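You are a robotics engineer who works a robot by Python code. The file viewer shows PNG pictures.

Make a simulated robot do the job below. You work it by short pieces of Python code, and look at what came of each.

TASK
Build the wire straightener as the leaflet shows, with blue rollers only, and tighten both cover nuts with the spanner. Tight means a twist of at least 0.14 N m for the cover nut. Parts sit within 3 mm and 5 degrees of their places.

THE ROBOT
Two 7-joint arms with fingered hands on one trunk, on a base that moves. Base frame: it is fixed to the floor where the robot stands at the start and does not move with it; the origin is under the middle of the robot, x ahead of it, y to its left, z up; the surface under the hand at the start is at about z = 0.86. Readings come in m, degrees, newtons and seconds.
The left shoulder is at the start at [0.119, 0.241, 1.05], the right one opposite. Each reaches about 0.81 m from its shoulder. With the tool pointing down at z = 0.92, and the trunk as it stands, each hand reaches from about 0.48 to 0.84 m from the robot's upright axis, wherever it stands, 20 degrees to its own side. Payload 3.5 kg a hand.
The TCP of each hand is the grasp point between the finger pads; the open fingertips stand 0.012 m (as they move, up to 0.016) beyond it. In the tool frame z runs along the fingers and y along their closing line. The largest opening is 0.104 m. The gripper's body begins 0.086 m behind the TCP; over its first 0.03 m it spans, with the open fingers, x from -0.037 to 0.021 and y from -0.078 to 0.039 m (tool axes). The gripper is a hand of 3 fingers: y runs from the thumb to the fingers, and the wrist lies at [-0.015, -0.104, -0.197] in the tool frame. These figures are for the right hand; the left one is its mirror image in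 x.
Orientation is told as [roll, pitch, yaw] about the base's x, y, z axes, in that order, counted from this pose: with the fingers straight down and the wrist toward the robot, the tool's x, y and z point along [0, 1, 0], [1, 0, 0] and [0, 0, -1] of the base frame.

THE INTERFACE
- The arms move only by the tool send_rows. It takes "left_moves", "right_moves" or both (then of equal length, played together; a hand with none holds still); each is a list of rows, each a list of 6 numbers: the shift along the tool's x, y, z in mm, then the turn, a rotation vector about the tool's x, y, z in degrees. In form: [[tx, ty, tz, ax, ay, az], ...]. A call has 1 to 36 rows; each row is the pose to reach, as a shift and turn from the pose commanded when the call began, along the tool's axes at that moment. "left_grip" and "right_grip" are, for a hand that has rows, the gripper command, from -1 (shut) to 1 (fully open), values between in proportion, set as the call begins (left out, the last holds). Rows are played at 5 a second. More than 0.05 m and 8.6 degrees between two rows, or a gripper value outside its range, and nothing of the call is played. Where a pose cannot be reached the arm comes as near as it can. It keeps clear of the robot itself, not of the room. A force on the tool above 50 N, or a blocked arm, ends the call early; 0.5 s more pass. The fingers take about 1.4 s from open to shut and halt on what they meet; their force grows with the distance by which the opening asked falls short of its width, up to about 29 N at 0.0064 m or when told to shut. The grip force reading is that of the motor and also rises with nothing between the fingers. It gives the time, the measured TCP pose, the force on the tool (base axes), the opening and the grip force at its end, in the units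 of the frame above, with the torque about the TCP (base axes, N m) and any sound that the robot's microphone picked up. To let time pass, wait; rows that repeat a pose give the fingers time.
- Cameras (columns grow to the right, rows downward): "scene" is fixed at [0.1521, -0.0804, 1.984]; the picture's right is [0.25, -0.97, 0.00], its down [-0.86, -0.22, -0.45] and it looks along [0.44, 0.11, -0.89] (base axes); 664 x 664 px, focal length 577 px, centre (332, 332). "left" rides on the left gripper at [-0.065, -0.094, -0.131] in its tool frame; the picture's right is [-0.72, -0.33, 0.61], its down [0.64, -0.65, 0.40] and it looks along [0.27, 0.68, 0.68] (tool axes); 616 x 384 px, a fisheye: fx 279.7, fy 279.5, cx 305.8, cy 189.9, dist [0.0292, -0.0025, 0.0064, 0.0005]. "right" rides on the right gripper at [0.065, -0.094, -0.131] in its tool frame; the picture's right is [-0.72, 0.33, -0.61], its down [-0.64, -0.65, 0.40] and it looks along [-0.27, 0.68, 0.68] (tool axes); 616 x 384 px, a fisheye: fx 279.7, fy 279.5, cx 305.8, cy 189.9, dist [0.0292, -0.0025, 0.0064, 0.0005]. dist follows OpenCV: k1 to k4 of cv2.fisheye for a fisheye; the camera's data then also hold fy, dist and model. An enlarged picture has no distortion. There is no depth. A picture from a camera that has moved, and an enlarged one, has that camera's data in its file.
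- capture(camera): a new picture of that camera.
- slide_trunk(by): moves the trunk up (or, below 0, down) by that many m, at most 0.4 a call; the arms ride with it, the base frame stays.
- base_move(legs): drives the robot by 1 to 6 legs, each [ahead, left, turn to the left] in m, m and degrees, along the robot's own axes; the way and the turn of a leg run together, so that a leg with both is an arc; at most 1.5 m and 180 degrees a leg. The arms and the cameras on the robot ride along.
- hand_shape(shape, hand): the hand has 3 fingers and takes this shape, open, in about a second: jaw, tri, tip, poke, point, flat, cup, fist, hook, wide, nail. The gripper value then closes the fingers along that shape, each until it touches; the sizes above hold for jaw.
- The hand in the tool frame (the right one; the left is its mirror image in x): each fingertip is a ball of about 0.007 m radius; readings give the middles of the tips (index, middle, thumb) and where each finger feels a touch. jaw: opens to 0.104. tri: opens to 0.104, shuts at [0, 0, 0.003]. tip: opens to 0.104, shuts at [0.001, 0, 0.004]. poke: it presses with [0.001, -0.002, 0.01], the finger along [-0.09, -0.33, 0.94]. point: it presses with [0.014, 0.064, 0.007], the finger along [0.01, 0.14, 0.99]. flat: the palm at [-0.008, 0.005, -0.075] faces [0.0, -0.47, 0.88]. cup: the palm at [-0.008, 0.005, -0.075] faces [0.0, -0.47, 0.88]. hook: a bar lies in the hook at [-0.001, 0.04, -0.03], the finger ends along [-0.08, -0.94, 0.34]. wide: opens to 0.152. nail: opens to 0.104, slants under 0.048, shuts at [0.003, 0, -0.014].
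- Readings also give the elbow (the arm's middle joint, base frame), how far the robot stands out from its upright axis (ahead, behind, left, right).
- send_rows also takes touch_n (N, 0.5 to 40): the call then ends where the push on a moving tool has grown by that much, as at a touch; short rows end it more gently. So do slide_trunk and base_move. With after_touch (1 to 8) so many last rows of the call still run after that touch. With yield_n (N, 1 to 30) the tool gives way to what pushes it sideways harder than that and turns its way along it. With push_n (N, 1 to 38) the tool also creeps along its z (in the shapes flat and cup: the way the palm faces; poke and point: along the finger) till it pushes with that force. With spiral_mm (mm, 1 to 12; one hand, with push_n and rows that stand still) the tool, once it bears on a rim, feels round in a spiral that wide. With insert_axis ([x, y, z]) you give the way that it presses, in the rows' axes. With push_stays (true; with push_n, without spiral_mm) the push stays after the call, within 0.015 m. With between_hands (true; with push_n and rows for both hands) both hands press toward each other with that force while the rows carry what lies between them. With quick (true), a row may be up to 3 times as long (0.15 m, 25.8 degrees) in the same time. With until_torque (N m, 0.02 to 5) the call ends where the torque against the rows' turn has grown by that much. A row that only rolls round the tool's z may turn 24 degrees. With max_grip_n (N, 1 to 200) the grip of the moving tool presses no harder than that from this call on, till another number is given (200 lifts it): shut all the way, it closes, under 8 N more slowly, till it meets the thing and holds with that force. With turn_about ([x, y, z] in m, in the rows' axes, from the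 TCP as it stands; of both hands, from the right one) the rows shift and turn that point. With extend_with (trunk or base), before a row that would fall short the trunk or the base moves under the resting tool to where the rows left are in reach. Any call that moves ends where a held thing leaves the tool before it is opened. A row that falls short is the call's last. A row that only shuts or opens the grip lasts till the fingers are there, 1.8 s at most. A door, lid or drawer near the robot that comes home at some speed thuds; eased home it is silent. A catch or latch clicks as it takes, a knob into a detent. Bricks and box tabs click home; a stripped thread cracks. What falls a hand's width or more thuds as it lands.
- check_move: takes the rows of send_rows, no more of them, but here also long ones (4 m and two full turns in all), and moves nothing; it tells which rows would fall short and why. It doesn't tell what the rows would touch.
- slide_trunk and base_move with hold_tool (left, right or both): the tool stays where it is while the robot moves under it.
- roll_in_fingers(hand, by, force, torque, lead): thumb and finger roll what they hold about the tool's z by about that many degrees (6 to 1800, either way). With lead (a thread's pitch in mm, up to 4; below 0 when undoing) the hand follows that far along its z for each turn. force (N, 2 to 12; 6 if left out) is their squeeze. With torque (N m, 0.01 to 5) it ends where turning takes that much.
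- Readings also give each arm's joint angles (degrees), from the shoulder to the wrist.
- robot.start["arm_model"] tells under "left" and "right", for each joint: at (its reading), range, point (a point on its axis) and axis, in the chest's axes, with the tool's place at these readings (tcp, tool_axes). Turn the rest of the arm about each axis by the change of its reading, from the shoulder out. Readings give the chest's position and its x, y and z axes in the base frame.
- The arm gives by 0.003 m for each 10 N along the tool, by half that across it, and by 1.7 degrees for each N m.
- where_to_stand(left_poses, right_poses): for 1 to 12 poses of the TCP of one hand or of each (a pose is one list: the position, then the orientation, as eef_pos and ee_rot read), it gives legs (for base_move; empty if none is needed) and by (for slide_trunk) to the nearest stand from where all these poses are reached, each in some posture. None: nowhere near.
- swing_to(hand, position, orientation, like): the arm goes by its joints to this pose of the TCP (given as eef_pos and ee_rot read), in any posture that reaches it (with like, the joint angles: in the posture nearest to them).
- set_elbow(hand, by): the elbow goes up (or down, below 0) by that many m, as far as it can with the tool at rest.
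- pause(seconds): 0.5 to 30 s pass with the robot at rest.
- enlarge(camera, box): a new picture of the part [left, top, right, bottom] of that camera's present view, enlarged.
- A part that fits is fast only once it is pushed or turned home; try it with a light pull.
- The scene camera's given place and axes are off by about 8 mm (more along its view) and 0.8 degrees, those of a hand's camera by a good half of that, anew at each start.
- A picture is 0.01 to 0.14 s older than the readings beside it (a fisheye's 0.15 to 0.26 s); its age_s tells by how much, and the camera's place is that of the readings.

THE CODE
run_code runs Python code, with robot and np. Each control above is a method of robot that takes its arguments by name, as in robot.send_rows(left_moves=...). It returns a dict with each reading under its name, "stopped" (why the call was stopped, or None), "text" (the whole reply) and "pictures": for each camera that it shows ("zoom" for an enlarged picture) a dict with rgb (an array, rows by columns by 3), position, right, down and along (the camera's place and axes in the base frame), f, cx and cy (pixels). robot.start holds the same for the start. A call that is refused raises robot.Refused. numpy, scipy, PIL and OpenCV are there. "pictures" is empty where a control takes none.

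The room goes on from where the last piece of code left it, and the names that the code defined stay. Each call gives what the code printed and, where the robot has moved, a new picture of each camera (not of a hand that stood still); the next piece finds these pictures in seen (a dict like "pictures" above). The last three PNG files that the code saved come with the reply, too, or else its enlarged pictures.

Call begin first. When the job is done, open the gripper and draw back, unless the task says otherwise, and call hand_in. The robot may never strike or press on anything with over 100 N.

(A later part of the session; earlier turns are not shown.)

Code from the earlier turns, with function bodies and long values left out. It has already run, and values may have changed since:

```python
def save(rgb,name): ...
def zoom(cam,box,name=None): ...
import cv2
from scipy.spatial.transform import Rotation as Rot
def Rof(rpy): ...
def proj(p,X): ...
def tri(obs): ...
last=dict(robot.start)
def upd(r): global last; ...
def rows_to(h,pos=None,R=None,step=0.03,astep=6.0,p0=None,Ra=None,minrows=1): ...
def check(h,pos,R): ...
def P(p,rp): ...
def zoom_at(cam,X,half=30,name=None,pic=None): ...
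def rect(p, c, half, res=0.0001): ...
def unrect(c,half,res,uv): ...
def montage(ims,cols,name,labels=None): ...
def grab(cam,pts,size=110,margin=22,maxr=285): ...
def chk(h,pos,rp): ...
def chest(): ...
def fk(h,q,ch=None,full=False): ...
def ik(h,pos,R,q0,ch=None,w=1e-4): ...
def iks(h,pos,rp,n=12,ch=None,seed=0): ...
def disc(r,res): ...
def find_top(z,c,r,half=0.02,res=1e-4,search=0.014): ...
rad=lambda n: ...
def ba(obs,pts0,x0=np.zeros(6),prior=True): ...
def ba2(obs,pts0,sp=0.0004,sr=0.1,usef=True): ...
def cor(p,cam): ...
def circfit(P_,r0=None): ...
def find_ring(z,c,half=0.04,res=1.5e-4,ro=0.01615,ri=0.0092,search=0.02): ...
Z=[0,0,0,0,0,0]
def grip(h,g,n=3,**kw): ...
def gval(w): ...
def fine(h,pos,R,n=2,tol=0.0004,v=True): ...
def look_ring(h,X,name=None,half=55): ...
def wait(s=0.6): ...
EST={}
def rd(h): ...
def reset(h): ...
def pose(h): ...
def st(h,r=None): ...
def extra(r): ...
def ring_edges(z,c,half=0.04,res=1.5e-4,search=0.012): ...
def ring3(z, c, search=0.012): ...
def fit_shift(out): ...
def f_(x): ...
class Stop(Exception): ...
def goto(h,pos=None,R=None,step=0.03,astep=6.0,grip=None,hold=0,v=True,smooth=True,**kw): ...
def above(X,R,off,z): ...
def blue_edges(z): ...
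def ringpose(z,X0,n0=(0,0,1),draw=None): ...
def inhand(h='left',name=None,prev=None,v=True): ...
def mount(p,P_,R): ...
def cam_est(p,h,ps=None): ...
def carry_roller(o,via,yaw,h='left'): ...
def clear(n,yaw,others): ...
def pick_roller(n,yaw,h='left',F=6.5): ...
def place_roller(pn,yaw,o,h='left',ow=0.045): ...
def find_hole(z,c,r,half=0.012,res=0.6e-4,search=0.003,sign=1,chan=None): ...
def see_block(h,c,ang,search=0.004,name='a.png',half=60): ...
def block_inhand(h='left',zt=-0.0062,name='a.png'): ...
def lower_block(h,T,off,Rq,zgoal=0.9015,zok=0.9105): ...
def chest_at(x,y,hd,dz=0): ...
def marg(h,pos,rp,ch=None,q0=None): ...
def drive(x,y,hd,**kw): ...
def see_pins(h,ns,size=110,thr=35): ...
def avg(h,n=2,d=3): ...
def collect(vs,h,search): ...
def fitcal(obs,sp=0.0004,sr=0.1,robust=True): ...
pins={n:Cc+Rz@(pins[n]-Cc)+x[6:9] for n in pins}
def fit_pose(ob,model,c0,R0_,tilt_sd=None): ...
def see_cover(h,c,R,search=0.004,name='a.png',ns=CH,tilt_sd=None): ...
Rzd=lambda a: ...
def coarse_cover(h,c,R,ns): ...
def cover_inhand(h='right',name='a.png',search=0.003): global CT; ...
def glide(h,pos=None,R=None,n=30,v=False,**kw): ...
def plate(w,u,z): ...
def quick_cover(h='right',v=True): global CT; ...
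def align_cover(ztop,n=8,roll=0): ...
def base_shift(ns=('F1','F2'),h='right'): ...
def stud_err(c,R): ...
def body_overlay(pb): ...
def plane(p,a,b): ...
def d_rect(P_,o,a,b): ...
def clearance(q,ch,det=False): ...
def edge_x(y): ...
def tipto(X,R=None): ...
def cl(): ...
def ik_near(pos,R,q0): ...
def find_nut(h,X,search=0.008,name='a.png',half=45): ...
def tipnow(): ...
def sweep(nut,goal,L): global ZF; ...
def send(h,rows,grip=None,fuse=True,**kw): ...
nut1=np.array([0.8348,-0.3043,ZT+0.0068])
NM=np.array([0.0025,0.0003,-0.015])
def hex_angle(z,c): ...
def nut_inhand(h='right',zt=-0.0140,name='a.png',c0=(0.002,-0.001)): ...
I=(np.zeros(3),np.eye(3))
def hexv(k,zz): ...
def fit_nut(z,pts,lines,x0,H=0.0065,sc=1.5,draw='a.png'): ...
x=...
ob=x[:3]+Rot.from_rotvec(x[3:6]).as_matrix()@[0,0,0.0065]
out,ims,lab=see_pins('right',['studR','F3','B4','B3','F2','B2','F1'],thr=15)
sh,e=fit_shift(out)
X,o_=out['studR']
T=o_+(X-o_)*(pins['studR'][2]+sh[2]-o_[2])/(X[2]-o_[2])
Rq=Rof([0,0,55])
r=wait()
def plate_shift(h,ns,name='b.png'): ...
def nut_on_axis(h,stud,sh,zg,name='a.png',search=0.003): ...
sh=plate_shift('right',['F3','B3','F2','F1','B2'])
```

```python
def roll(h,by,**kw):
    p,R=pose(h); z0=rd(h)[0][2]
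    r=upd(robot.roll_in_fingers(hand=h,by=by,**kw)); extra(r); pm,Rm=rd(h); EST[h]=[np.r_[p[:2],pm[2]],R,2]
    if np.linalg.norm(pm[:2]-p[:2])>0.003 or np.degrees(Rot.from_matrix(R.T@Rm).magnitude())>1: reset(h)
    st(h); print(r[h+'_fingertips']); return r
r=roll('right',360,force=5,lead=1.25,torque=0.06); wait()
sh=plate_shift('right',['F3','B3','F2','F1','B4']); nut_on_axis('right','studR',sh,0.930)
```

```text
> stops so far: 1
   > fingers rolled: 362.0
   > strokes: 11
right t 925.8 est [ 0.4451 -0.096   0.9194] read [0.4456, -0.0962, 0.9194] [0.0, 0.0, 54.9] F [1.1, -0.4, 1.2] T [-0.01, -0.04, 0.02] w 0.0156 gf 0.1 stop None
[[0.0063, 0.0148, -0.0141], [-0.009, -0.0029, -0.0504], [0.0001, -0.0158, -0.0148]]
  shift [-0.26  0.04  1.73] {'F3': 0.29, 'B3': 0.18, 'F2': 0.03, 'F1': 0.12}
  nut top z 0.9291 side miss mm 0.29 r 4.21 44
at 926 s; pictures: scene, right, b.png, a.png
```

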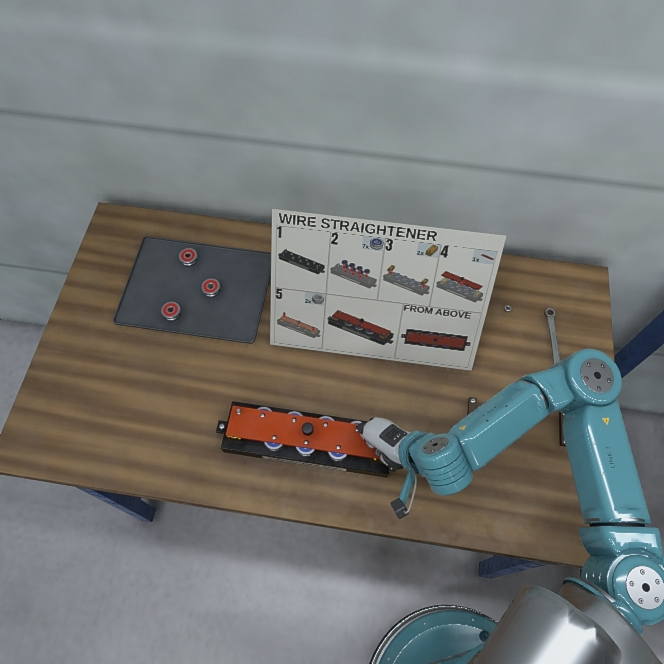

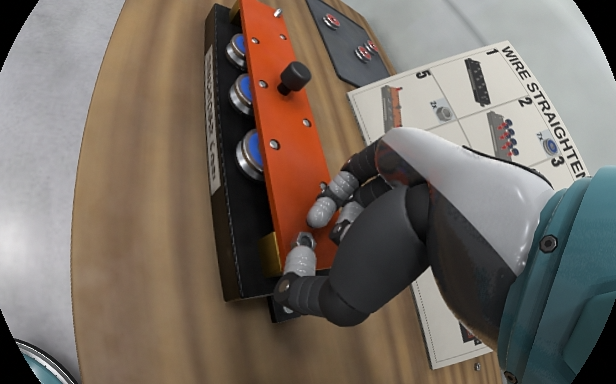

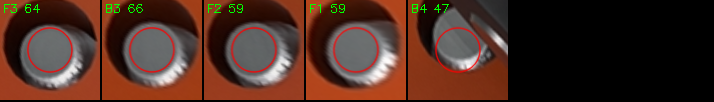

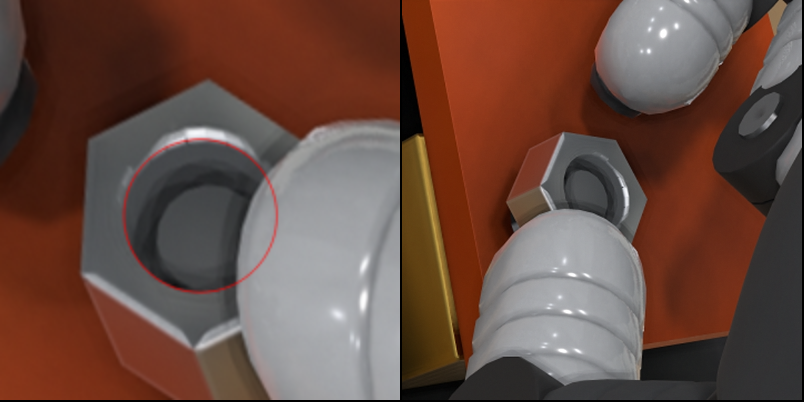

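```python
def resync(h,sh):
    EST[h][0]=EST[h][0]-sh; EST[h][2]=8
resync('right',sh)
p,R=pose('right'); print(R.T@(pins['studR']-p))
send('right',[[0,-1.5,0,0,0,0]]*2)
r=roll('right',900,force=5,lead=1.25,torque=0.05); wait()
sh=plate_shift('right',['F3','B3','F2','F1']); nut_on_axis('right','studR',sh,0.9265); resync('right',sh); print(pose('right')[0])
```

```text
[ 0.0012 -0.0028 -0.0097]
   > stops so far: 1
   > fingers rolled: 887.0
   > strokes: 23
   > stopped: the twist at the wrist rose to the torque asked for
right t 1015.4 est [ 0.4445 -0.0973  0.9203] read [0.4443, -0.0971, 0.9203] [0.1, -0.1, 54.3] F [0.3, -0.2, -0.4] T [0.01, 0.0, 0.03] w 0.0312 gf 0.1 stop the twist at the wrist rose to the torque asked for
[[0.0023, 0.0229, -0.0134], [-0.0101, -0.0035, -0.0476], [0.0021, -0.0244, -0.0155]]
  shift [-2.55 -1.3   0.68] {'B3': 0.41, 'F2': 0.26, 'F1': 0.51}
  nut top z 0.9272 side miss mm 0.08 r 4.3 37
[ 0.447  -0.096   0.9196]
at 1016 s; pictures: scene, right, b.png, a.png
```

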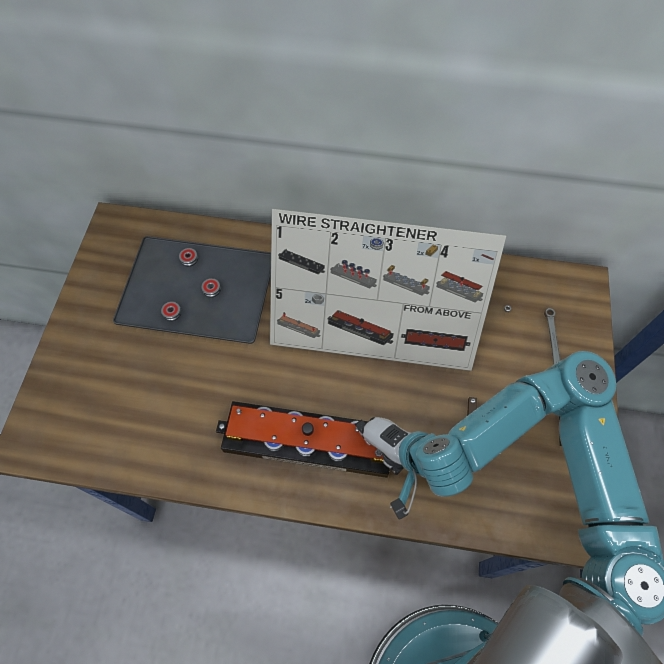

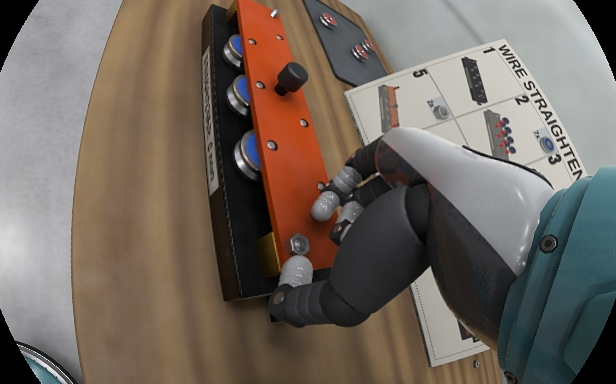

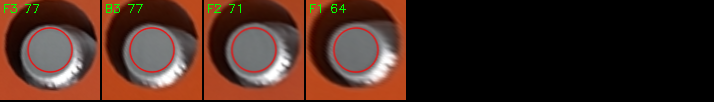

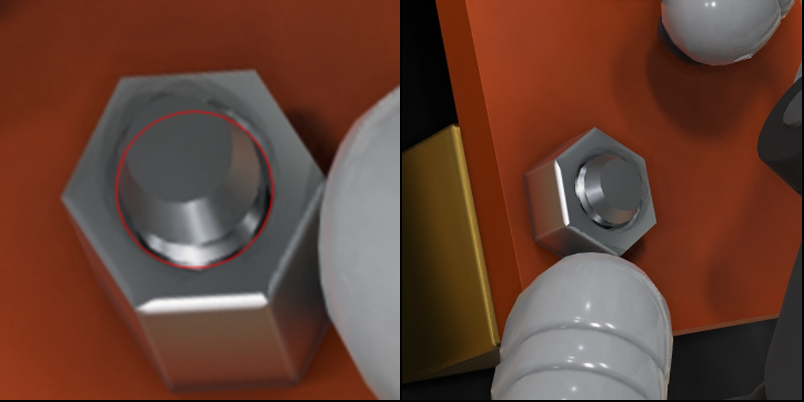

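```python
reset('right'); goto('right',pose('right')[0]+[0,0,0.03],step=0.01,v=False)
for p_,rp in [([0.45,-0.17,0.93],[0,-30,75]),([0.46,-0.17,0.93],[0,-25,65])]:
    if chk('right',p_,rp): goto('right',[p_[0],p_[1],0.96],Rof(rp),v=False); goto('right',p_,Rof(rp),v=False); break
cl(); avg('right',1)
zoom_at('right',pins['studR']-[0,0,0.005],30,'a.png')
```

```text
[0.45, -0.17, 0.93] [0, -30, 75] right hand would fall short: row 1 (row 1: joint 4 at its end (1 is at the shoulder); short by 0.04 m and 20.0 degrees; the last pose is in reach with the trunk moved by 0.15 m; with extend_with the robot looks for a place from wh
[0.46, -0.17, 0.93] [0, -25, 65] right hand would fall short: row 1 (row 1: joint 4 at its end (1 is at the shoulder); short by 0.036 m and 13.0 degrees; the last pose is in reach with the trunk moved by 0.15 m; with extend_with the robot looks for a place from w
  q [113.1, 40.3, -77.0, 124.8, 67.2, -97.2, 81.0] elbow [0.5905, -0.3834, 1.0854] {'leaf': (np.float64(0.177), 26), 'wall': (np.float64(0.375), 26), 'tab': (np.float64(0.103), 0)} chest [0.0986, -0.3595, 1.0553]
at 1019 s; pictures: scene, right, a.png
```

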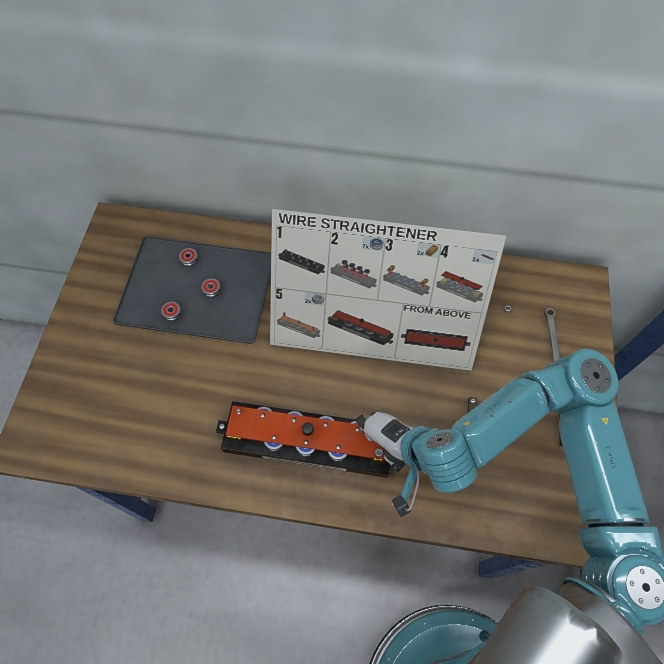

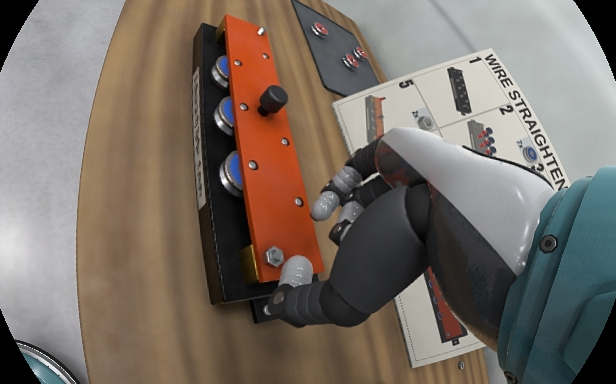

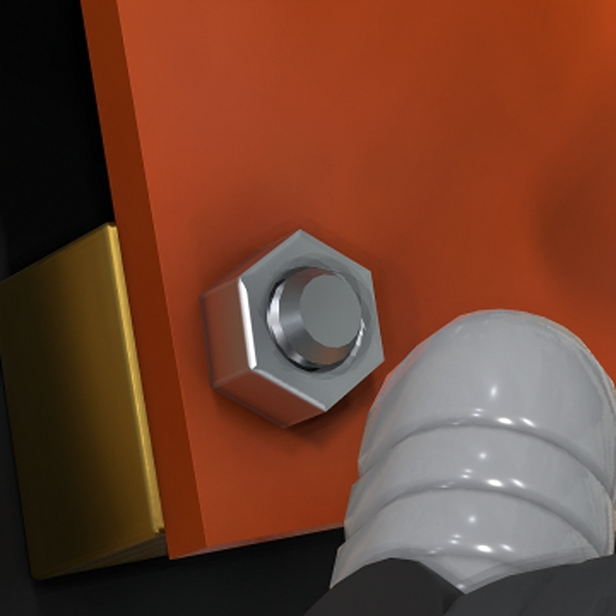

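```python
goto('right',[0.50,-0.15,0.99],Rof([0,0,55]),v=False)
drive(0.04,-0.37,55)
goto('right',[0.62,-0.34,0.96],Rof([0,0,55]),grip=gval(0.023),v=False); cl()
Rp=Rof([0,0,55]); goto('right',above(nut1,Rp,NM,0.91),Rp,v=False); goto('right',above(nut1,Rp,NM,0.875),Rp,step=0.012,v=False); cl(); avg('right',1)
m,r_,k,z=find_nut('right',nut1,0.006); a,af,im=hex_angle(z,m); print(a,af); save(im,'b.png')
```

```text
base [0.0379, -0.3693, 55.0] None [-0.0669, 0.2478, 1.0787] [0.4967, -0.0752, 0.9907]
  q [113.6, 118.3, -70.6, 131.6, 95.6, -75.9, 15.1] elbow [0.4632, -0.6694, 1.0471] {'leaf': (np.float64(0.112), 6), 'wall': (np.float64(0.359), 8), 'tab': (np.float64(0.112), 0)} chest [0.0947, -0.2867, 1.0579]
  q [100.5, 90.9, -81.0, 78.1, 98.4, -57.5, -15.3] elbow [0.5632, -0.5618, 1.0522] {'leaf': (np.float64(0.082), 8), 'wall': (np.float64(0.141), 8), 'tab': (np.float64(0.026), 0)} chest [0.0947, -0.2866, 1.0579]
  nut [ 0.8354 -0.3019  0.8688] 4.28 67
6.0 0.012999999999999996
at 1031 s; pictures: scene, right, left, a.png, b.png
```

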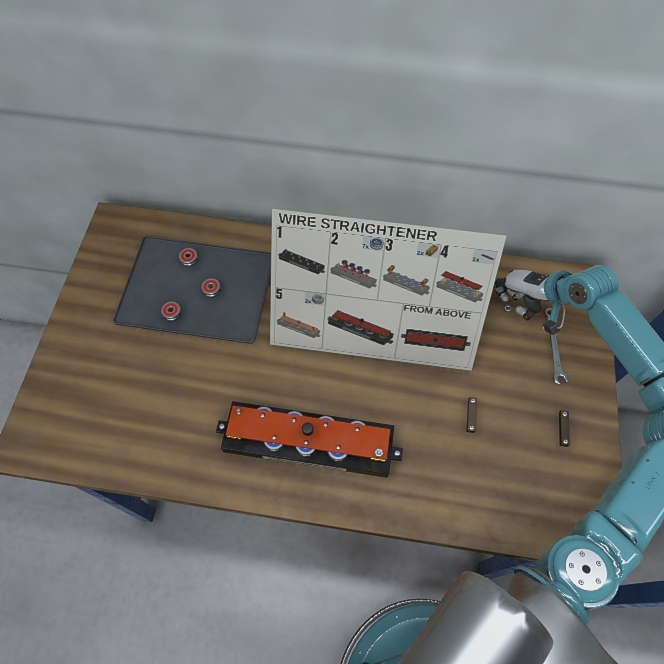

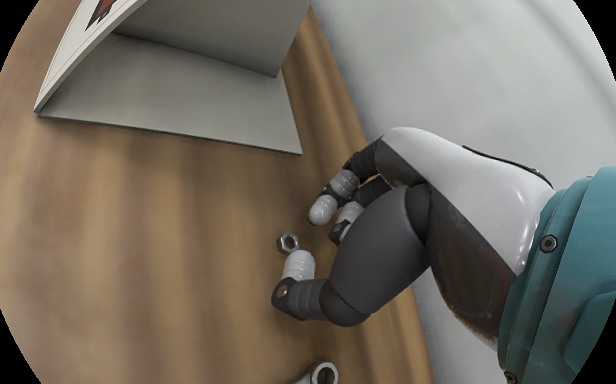

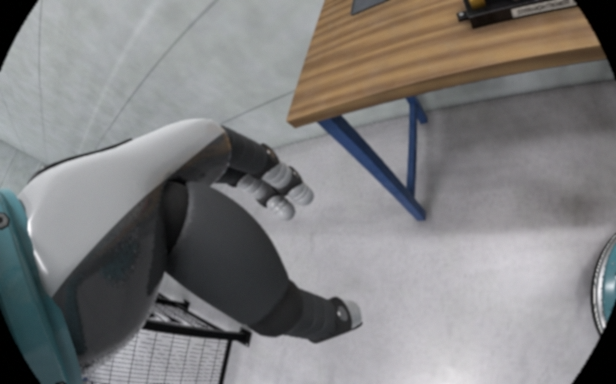

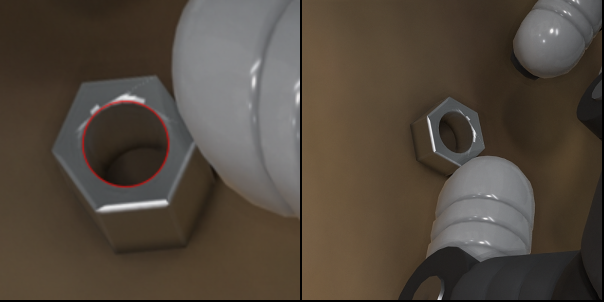

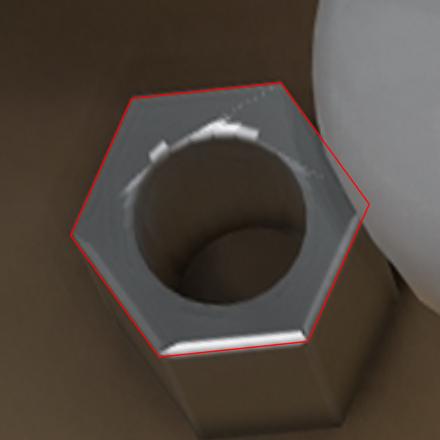

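```python
nut1=m; Rp=Rof([0,0,66])
goto('right',above(nut1,Rp,NM,0.862),Rp,step=0.005,hold=1,v=False)
r=goto('right',above(nut1,Rp,NM,0.848),Rp,step=0.001,touch_n=2.5); wait()
z=cam_est(zoom('right',[265,185,355,275]),'right'); p,R=pose('right'); m,r_,k,im=find_hole(z,nut1,0.0043,half=0.013,res=0.8e-4,search=0.004); o=R.T@(m-p); print(k,o)
assert abs(o[0]-0.002)<0.0015 and abs(o[1])<0.002
keep=pose('right')
r=send('right',[Z]*2,push_n=3)
r=send('right',[Z]*6,-1,max_grip_n=5,push_n=3); extra(r)
EST['right']=[np.r_[keep[0][:2],rd('right')[0][2]],keep[1],3]
r=send('right',[[0,0,-4,0,0,0],[0,0,-10,0,0,0],[0,0,-16,0,0,0]]); r=wait(); extra(r); o=nut_inhand(name='b.png')
assert r['right_width']>0.007
glide('right',[0.72,-0.34,0.872],Rof([0,0,62]),n=14); glide('right',[0.57,-0.22,0.885],Rof([0,0,60]),n=20); wait(); o=nut_inhand(name='b.png'); cl()
glide('right',[0.55,0.16,0.885],Rof([0,0,65]),n=32); glide('right',[0.54,0.17,0.945],n=10)
Rq=Rof([0,0,65]); glide('right',above(pins['studL'],Rq,o,0.945),Rq,n=14); cl(); avg('right',1); o=nut_inhand(name='b.png')
zi=cam_est(zoom('right',[280,210,335,265]),'right',I); save(cv2.resize(zi['rgb'],None,fx=1.5,fy=1.5,interpolation=cv2.INTER_CUBIC),'a.png'); print(last['right_touch'],last['right_fingertips'])
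```

```text
right t 1035.8 est [ 0.8376 -0.3032  0.8533] read [0.8368, -0.3039, 0.8533] [-0.1, -0.1, 66.0] F [0.1, -0.6, 1.4] T [0.05, -0.01, 0.01] w 0.0235 gf 0.0 stop stopped in row 13 (right hand): the force on the tool changed by as much as was asked; the commanded pose now lies on the row's line, as far along as the tool got
69 [ 0.0021 -0.0006 -0.0155]
   > left_mean force: [-0.05, -0.12, 0.28]
   > right_mean force: [0.13, 0.36, 2.52]
   > right_touch: [[0.0019, 0.0084, -0.0102], -, [0.0024, -0.0087, -0.0129]]
   > stops so far: 1
   > left_mean force: [0.01, 0.06, 0.04]
   > right_mean force: [-0.21, 0.48, 0.11]
   > right_touch: [[0.0028, 0.0055, -0.0112], -, [0.0029, -0.0086, -0.0117]]
   > stops so far: 1
  nut in tool [  2.49  -2.37 -14.  ] 4.29 29 w 0.0081 gf 5.2
  nut in tool [  2.07  -2.65 -14.  ] 4.41 37 w 0.0087 gf 4.8
  q [92.4, 99.3, -68.9, 141.7, 73.0, -64.3, 42.9] elbow [0.5406, -0.5973, 1.0618] {'leaf': (np.float64(0.08), 6), 'wall': (np.float64(0.397), 8), 'tab': (np.float64(0.037), 0)} chest [0.0965, -0.2861, 1.0542]
  q [108.9, 11.9, -76.3, 69.6, 60.8, -78.8, 46.6] elbow [0.5041, -0.1877, 1.0724] {'leaf': (np.float64(0.176), 6), 'wall': (np.float64(0.439), 26), 'tab': (np.float64(0.097), 0)} chest [0.0952, -0.2876, 1.0575]
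  nut in tool [  2.07  -2.87 -14.  ] 4.49 30 w 0.0087 gf 5.4
[[0.0012, 0.0053, -0.0099], None, [0.0019, -0.0079, -0.0111]] [[0.0027, 0.0096, -0.0137], [-0.0088, -0.0035, -0.0574], [0.0025, -0.0135, -0.0146]]
at 1062 s; pictures: scene, right, b.png, a.png
```

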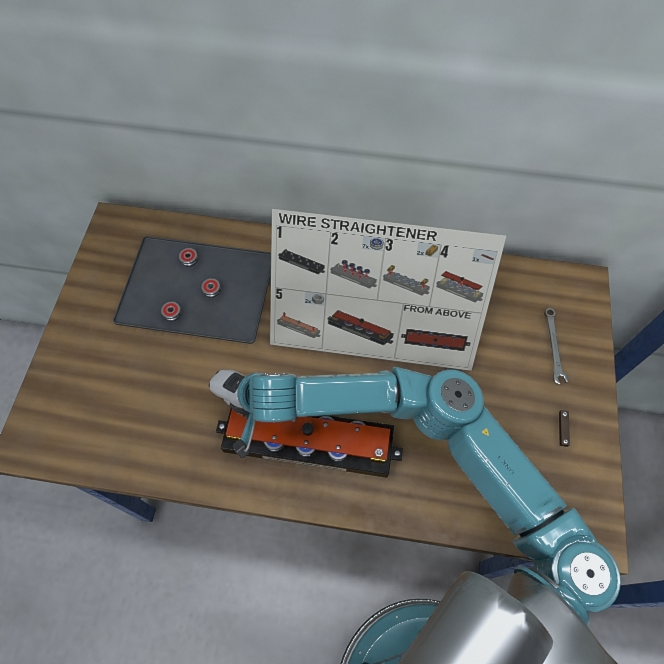

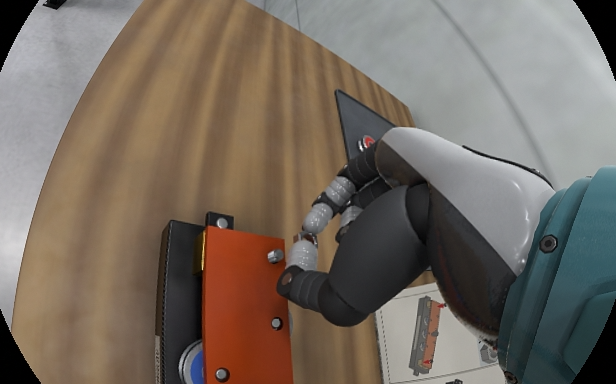

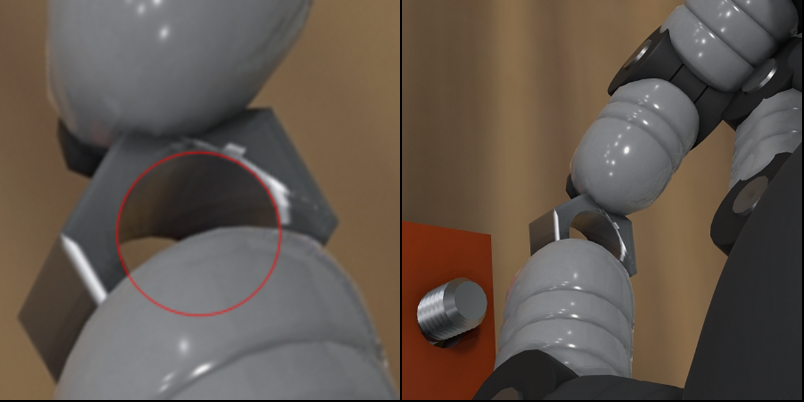

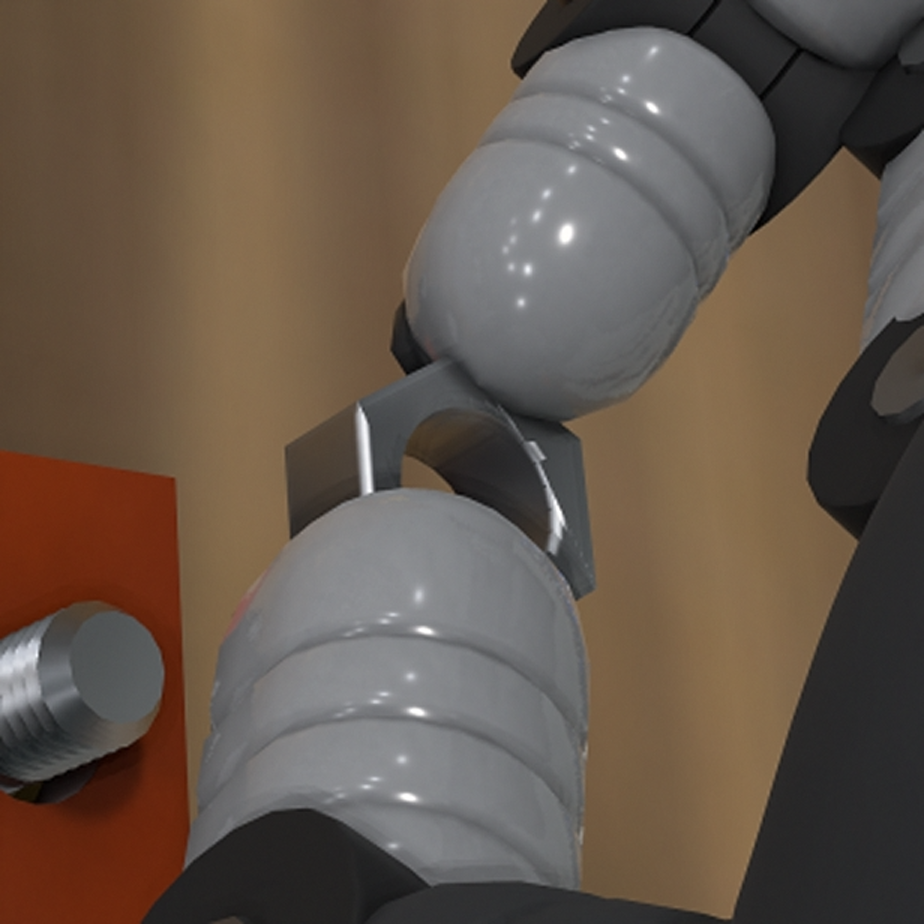

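```python
x=fit_nut(zi,[((0,0),(359,403)),((2,0),(580,437)),((3,0),(596,588)),((0,1),(285,447))],[((0,1,0),(440,360)),((0,5,0),(364,492)),((1,2,0),(558,420)),((3,4,0),(576,600)),((0,5,1),(291,538))],np.array([0.002,-0.003,-0.014,0,0,0]),draw='c.png')
ob=x[:3]+Rot.from_rotvec(x[3:6]).as_matrix()@[0,0,0.0065]; print(ob*1000)
out,ims,lab=see_pins('right',['studL','B1','F1'],thr=15); montage(ims,7,'b.png',lab); sh,e=fit_shift(out); print(sh,e)
X,o_=out['studL']; T=o_+(X-o_)*(pins['studL'][2]+sh[2]-o_[2])/(X[2]-o_[2]); print(T,pins['studL']+sh)
assert np.abs(sh).max()<0.002 and np.degrees(np.abs(x[3:5])).max()<7
goto('right',above(T,Rq,ob,0.926),Rq,step=0.004,hold=1,v=False); wait()
r=goto('right',above(T,Rq,ob,0.914),Rq,step=0.0007,touch_n=2.0); r=wait(); extra(r)
zoom('right',[270,195,345,270],'a.png')
```

```text
top centre [  1.54  -1.83 -13.08] rotvec [-1.4 -3.7  0.1] res [-0.3  0.1  0.5  0.4  0.  -0.4 -0.2 -0.1 -0.2  0.5  0.2 -0.1 -0.6  0.4]
[ 1.1239 -1.6741 -6.5978]
[ 0.0006 -0.0002 -0.0002] {'studL': 0.26, 'B1': 0.26}
[0.4553 0.1749 0.9272] [0.4556 0.175  0.9272]
right t 1067.4 est [0.4571 0.176  0.9181] read [0.4559, 0.1762, 0.9181] [0.1, -0.1, 64.8] F [0.1, 0.5, -0.2] T [-0.01, 0.04, 0.0] w 0.0092 gf 5.5 stop stopped in row 14 (right hand): the force on the tool changed by as much as was asked; the commanded pose now lies on the row's line, as far along as the tool got
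   > left_mean force: [-0.06, -0.07, -0.21]
   > right_mean force: [0.47, 0.13, 0.41]
   > right_touch: [[-0.0002, 0.005, -0.0093], -, [0.0011, -0.0082, -0.011]]
   > stops so far: 1
at 1068 s; pictures: scene, right, c.png, b.png, a.png
```

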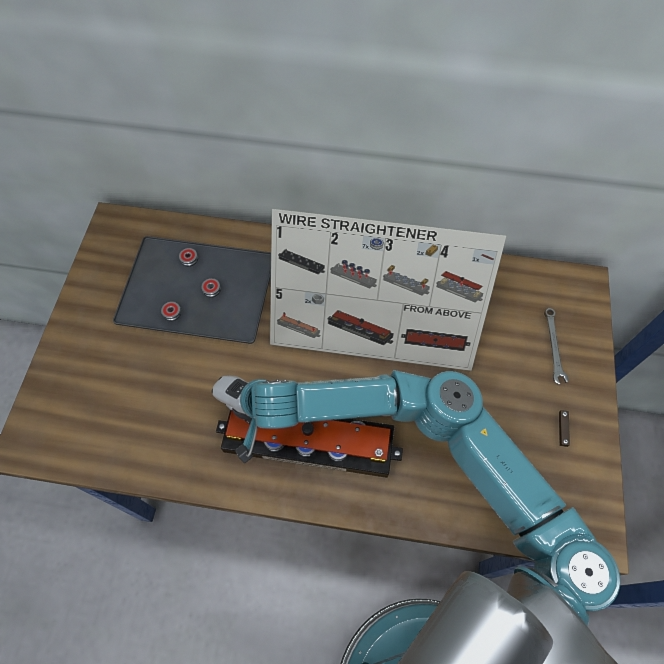

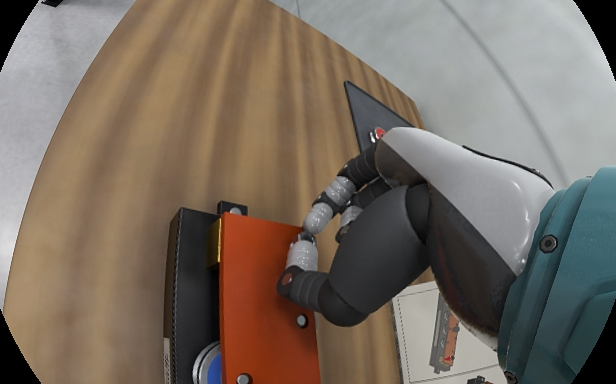

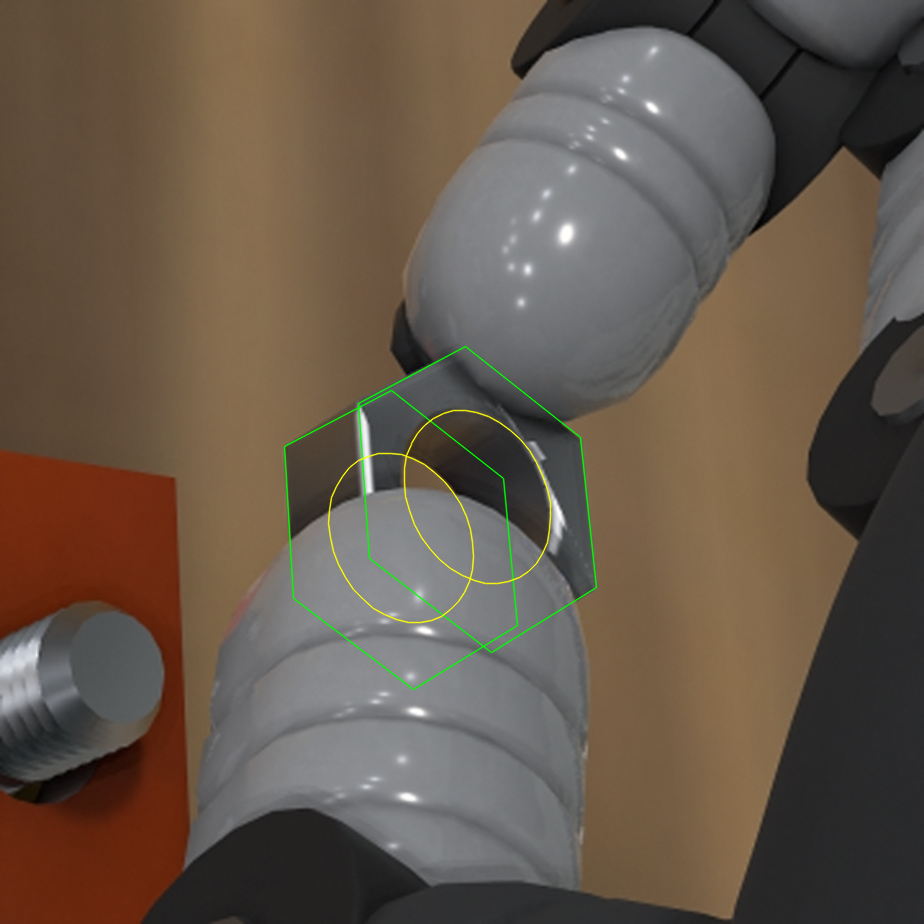

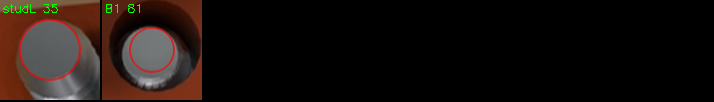

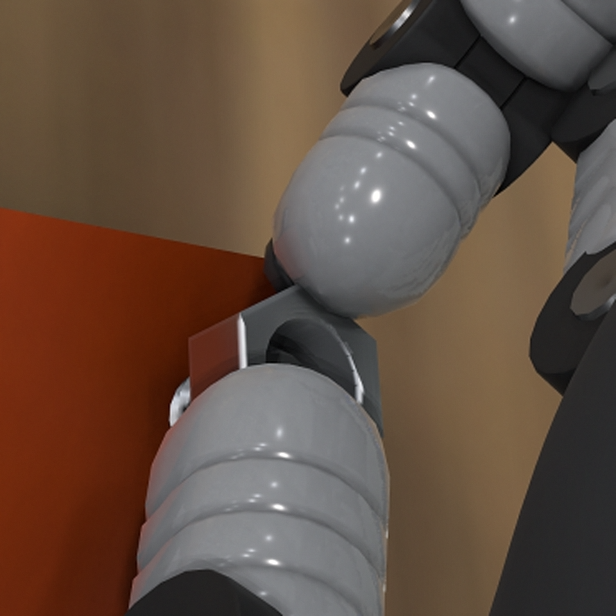

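```python
r=roll('right',360,force=5,lead=1.25,torque=0.06); wait()
zoom('right',[270,195,345,270],'a.png')
```

```text
> stops so far: 1
   > fingers rolled: 360.0
   > strokes: 10
right t 1088.5 est [0.4571 0.176  0.9182] read [0.4563, 0.176, 0.9182] [0.1, -0.1, 64.8] F [0.3, -0.3, 0.8] T [0.03, 0.03, -0.01] w 0.0166 gf 0.0 stop None
[[0.0088, 0.0149, -0.0138], [-0.0095, -0.0038, -0.0504], [-0.0024, -0.0155, -0.0168]]
at 1089 s; pictures: scene, right, a.png
```

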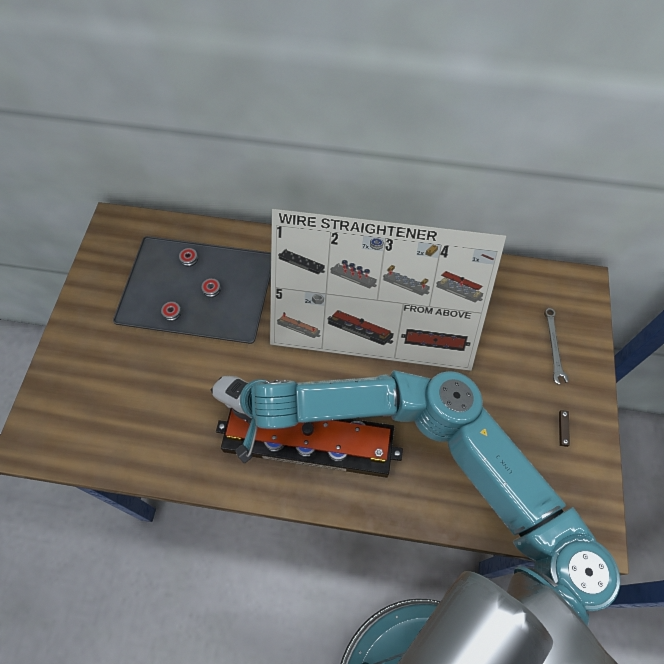

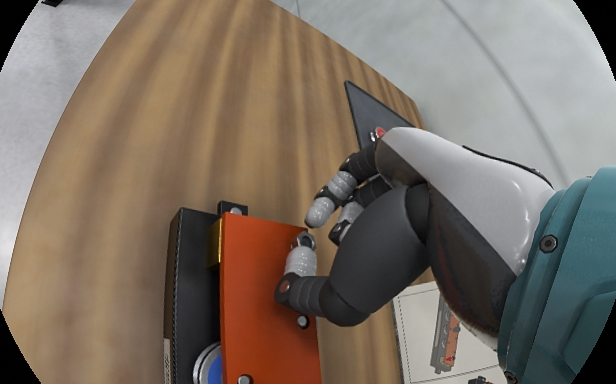

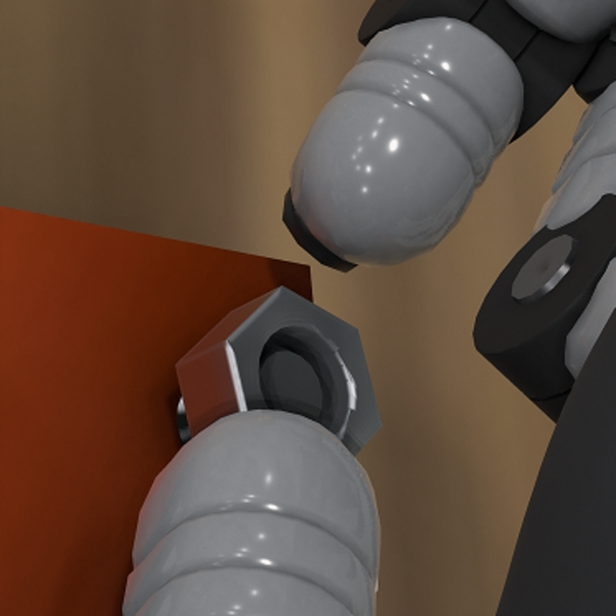

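```python
send('right',[[0,-1.0,0,0,0,0]]*2)
r=roll('right',1000,force=5,lead=1.25,torque=0.05); wait()
zoom('right',[265,195,345,275],'a.png')
```

```text
> left_mean force: [0.14, -0.01, -0.02]
   > right_mean force: [0.56, 0.79, 0.47]
   > stops so far: 1
   > fingers rolled: 1001.0
   > strokes: 26
right t 1143.5 est [0.4566 0.1754 0.9138] read [0.4544, 0.1746, 0.9138] [0.2, -0.1, 64.7] F [-0.1, -0.8, -0.6] T [-0.02, -0.01, 0.01] w 0.0153 gf 0.1 stop None
[[0.0093, 0.0146, -0.0133], [-0.0082, -0.0044, -0.0495], [-0.0028, -0.0147, -0.0156]]
at 1144 s; pictures: scene, right, a.png
```

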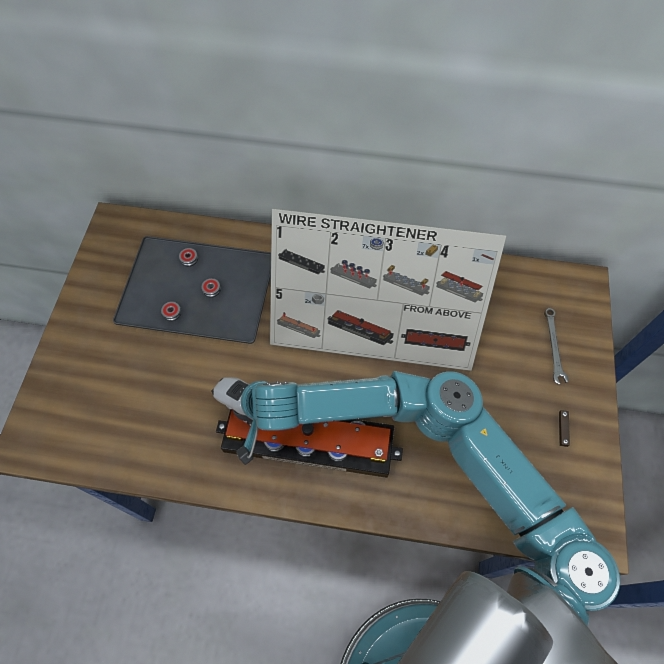

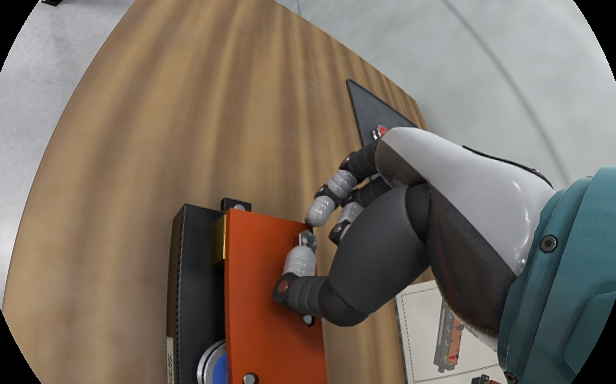

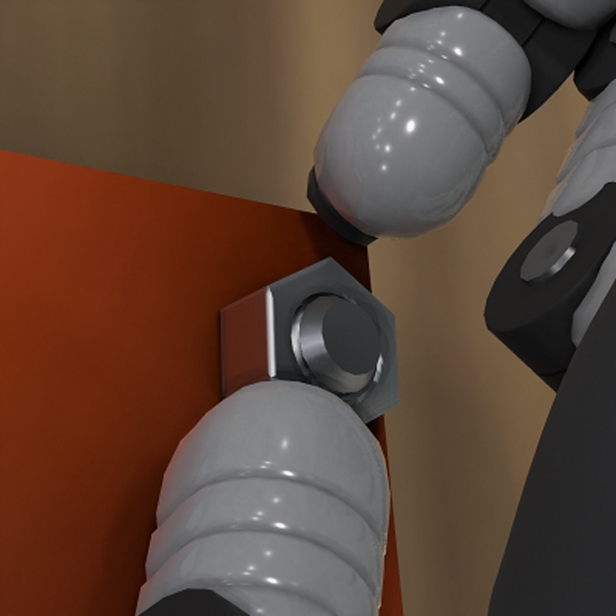

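```python
r=roll('right',360,force=5,lead=1.25,torque=0.05); wait()
zoom('right',[265,195,345,275],'a.png')
```

```text
> left_mean force: [0.07, 0.08, 0.09]
   > right_mean force: [-0.02, 0.43, 0.2]
   > right_touch: [[0.0009, 0.0062, -0.0097], -, [-0.0009, -0.0067, -0.009]]
   > stops so far: 1
   > fingers rolled: 0.0
   > strokes: 0
   > stopped: the grip shut on nothing
right t 1145.5 est [0.4566 0.1754 0.914 ] read [0.4547, 0.1751, 0.914] [0.2, -0.1, 64.8] F [0.6, 1.0, 0.5] T [-0.01, 0.0, -0.01] w 0.009 gf 5.6 stop the grip shut on nothing
[[0.0037, 0.0113, -0.0138], [-0.0086, -0.004, -0.0539], [0.003, -0.013, -0.0159]]
at 1146 s; pictures: scene, right, a.png
```

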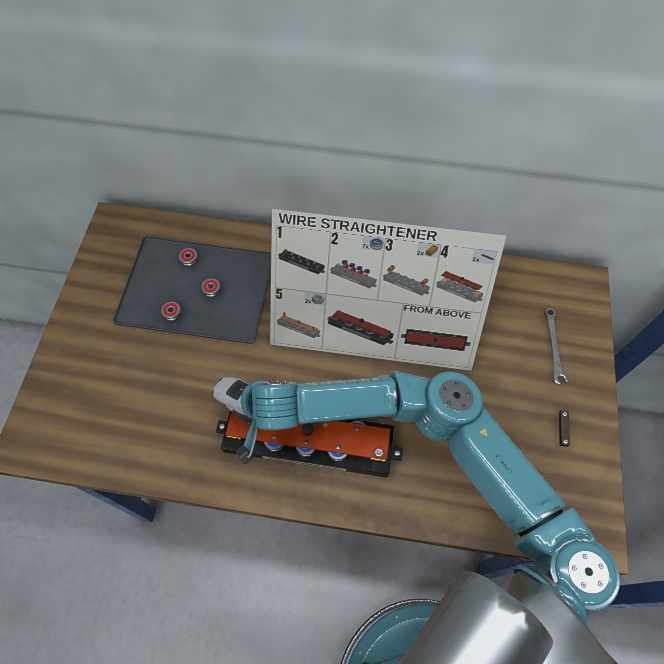

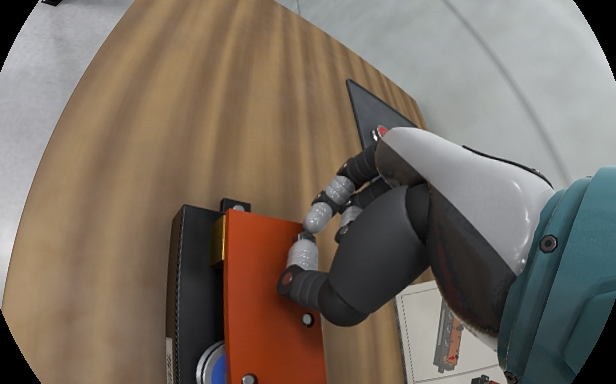

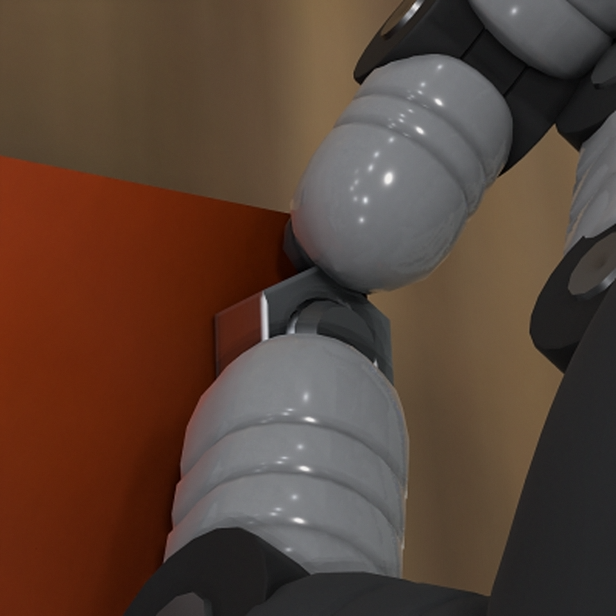

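```python
grip('right',-1,4,max_grip_n=5)
r=roll('right',360,force=5,lead=1.25,torque=0.05); wait()
zoom('right',[265,195,345,275],'a.png')
```

```text
grip -1 w 0.0089 gf 5.1 [[0.0037, 0.0113, -0.0138], [-0.0085, -0.003, -0.0572], [0.003, -0.013, -0.0159]] {'right_touch': [[0.0007, 0.0059, -0.0093], None, [-0.0012, -0.0068, -0.0087]]} None
   > stops so far: 1
   > fingers rolled: 320.0
   > strokes: 8
   > stopped: the twist at the wrist rose to the torque asked for
right t 1175.8 est [0.4556 0.1765 0.9164] read [0.4556, 0.1765, 0.9164] [-0.1, -0.3, 63.9] F [-0.1, -0.6, 0.2] T [-0.02, 0.02, 0.03] w 0.03 gf 0.0 stop the twist at the wrist rose to the torque asked for
[[0.0021, 0.0236, -0.0132], [-0.0089, -0.0033, -0.047], [0.0015, -0.0226, -0.0147]]
at 1176 s; pictures: scene, right, a.png
```

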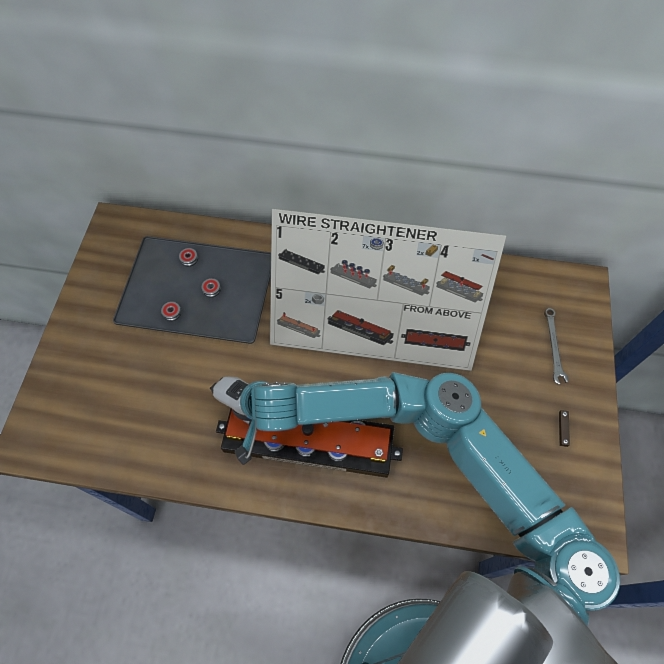

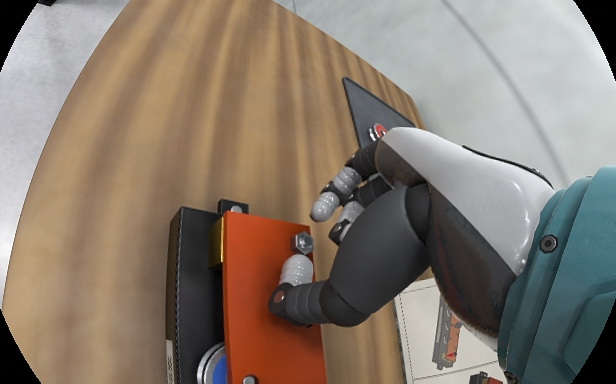

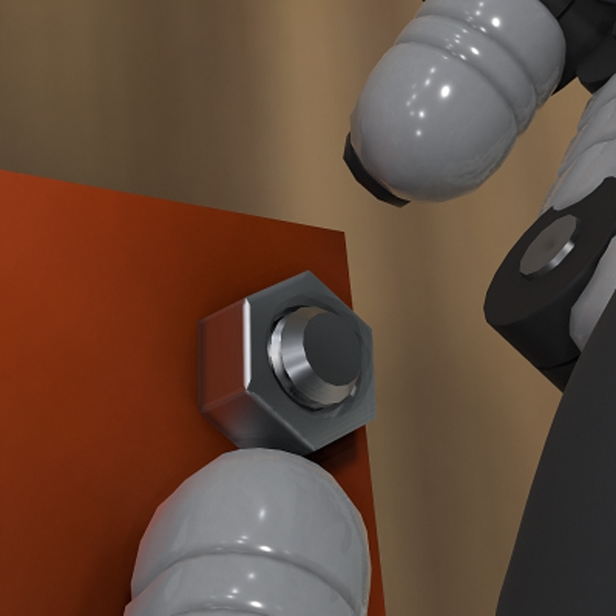

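```python
reset('right'); goto('right',pose('right')[0]+[0,0,0.03],step=0.01,v=False)
def nut_state(h,stud,name):
    c=np.r_[pins[stud][:2],0.925]; p=cam_est(robot.capture(camera=h)['pictures'][h],h); z=cam_est(zoom_at(h,c,40,pic=p),h)
    im=rect(z,c,0.0125,4e-5); save(im,name); print(stud,'cam',z['position']-c); return z,c
goto('right',[0.49,0.16,0.945],Rof([0,0,65]),v=False); avg('right',1)
zL,cL=nut_state('right','studL','a.png')
goto('right',[0.52,0.05,0.98],Rof([0,0,60]),v=False)
drive(-0.02,-0.37,40)
t=np.r_[pins['studR'][:2]+(np.array([0.49,0.16])-pins['studL'][:2]),0.945]
goto('right',t+[0,0,0.03],Rof([0,0,65]),v=False); goto('right',t,Rof([0,0,65]),v=False); avg('right',1); cl()
zR,cR_=nut_state('right','studR','b.png')
```

```text
studL cam [-0.0631 -0.0744  0.1531]
base [-0.0247, -0.3709, 39.9] None [0.0407, 0.2522, 1.0785] [0.5561, -0.0937, 0.9796]
  q [101.4, 41.7, -66.2, 115.8, 68.8, -84.6, 45.7] elbow [0.5275, -0.4618, 1.0421] {'leaf': (np.float64(0.182), 6), 'wall': (np.float64(0.447), 26), 'tab': (np.float64(0.098), 0)} chest [0.0558, -0.3062, 1.0571]
studR cam [-0.0639 -0.0745  0.1537]
at 1188 s; pictures: scene, right, left, a.png, b.png
```

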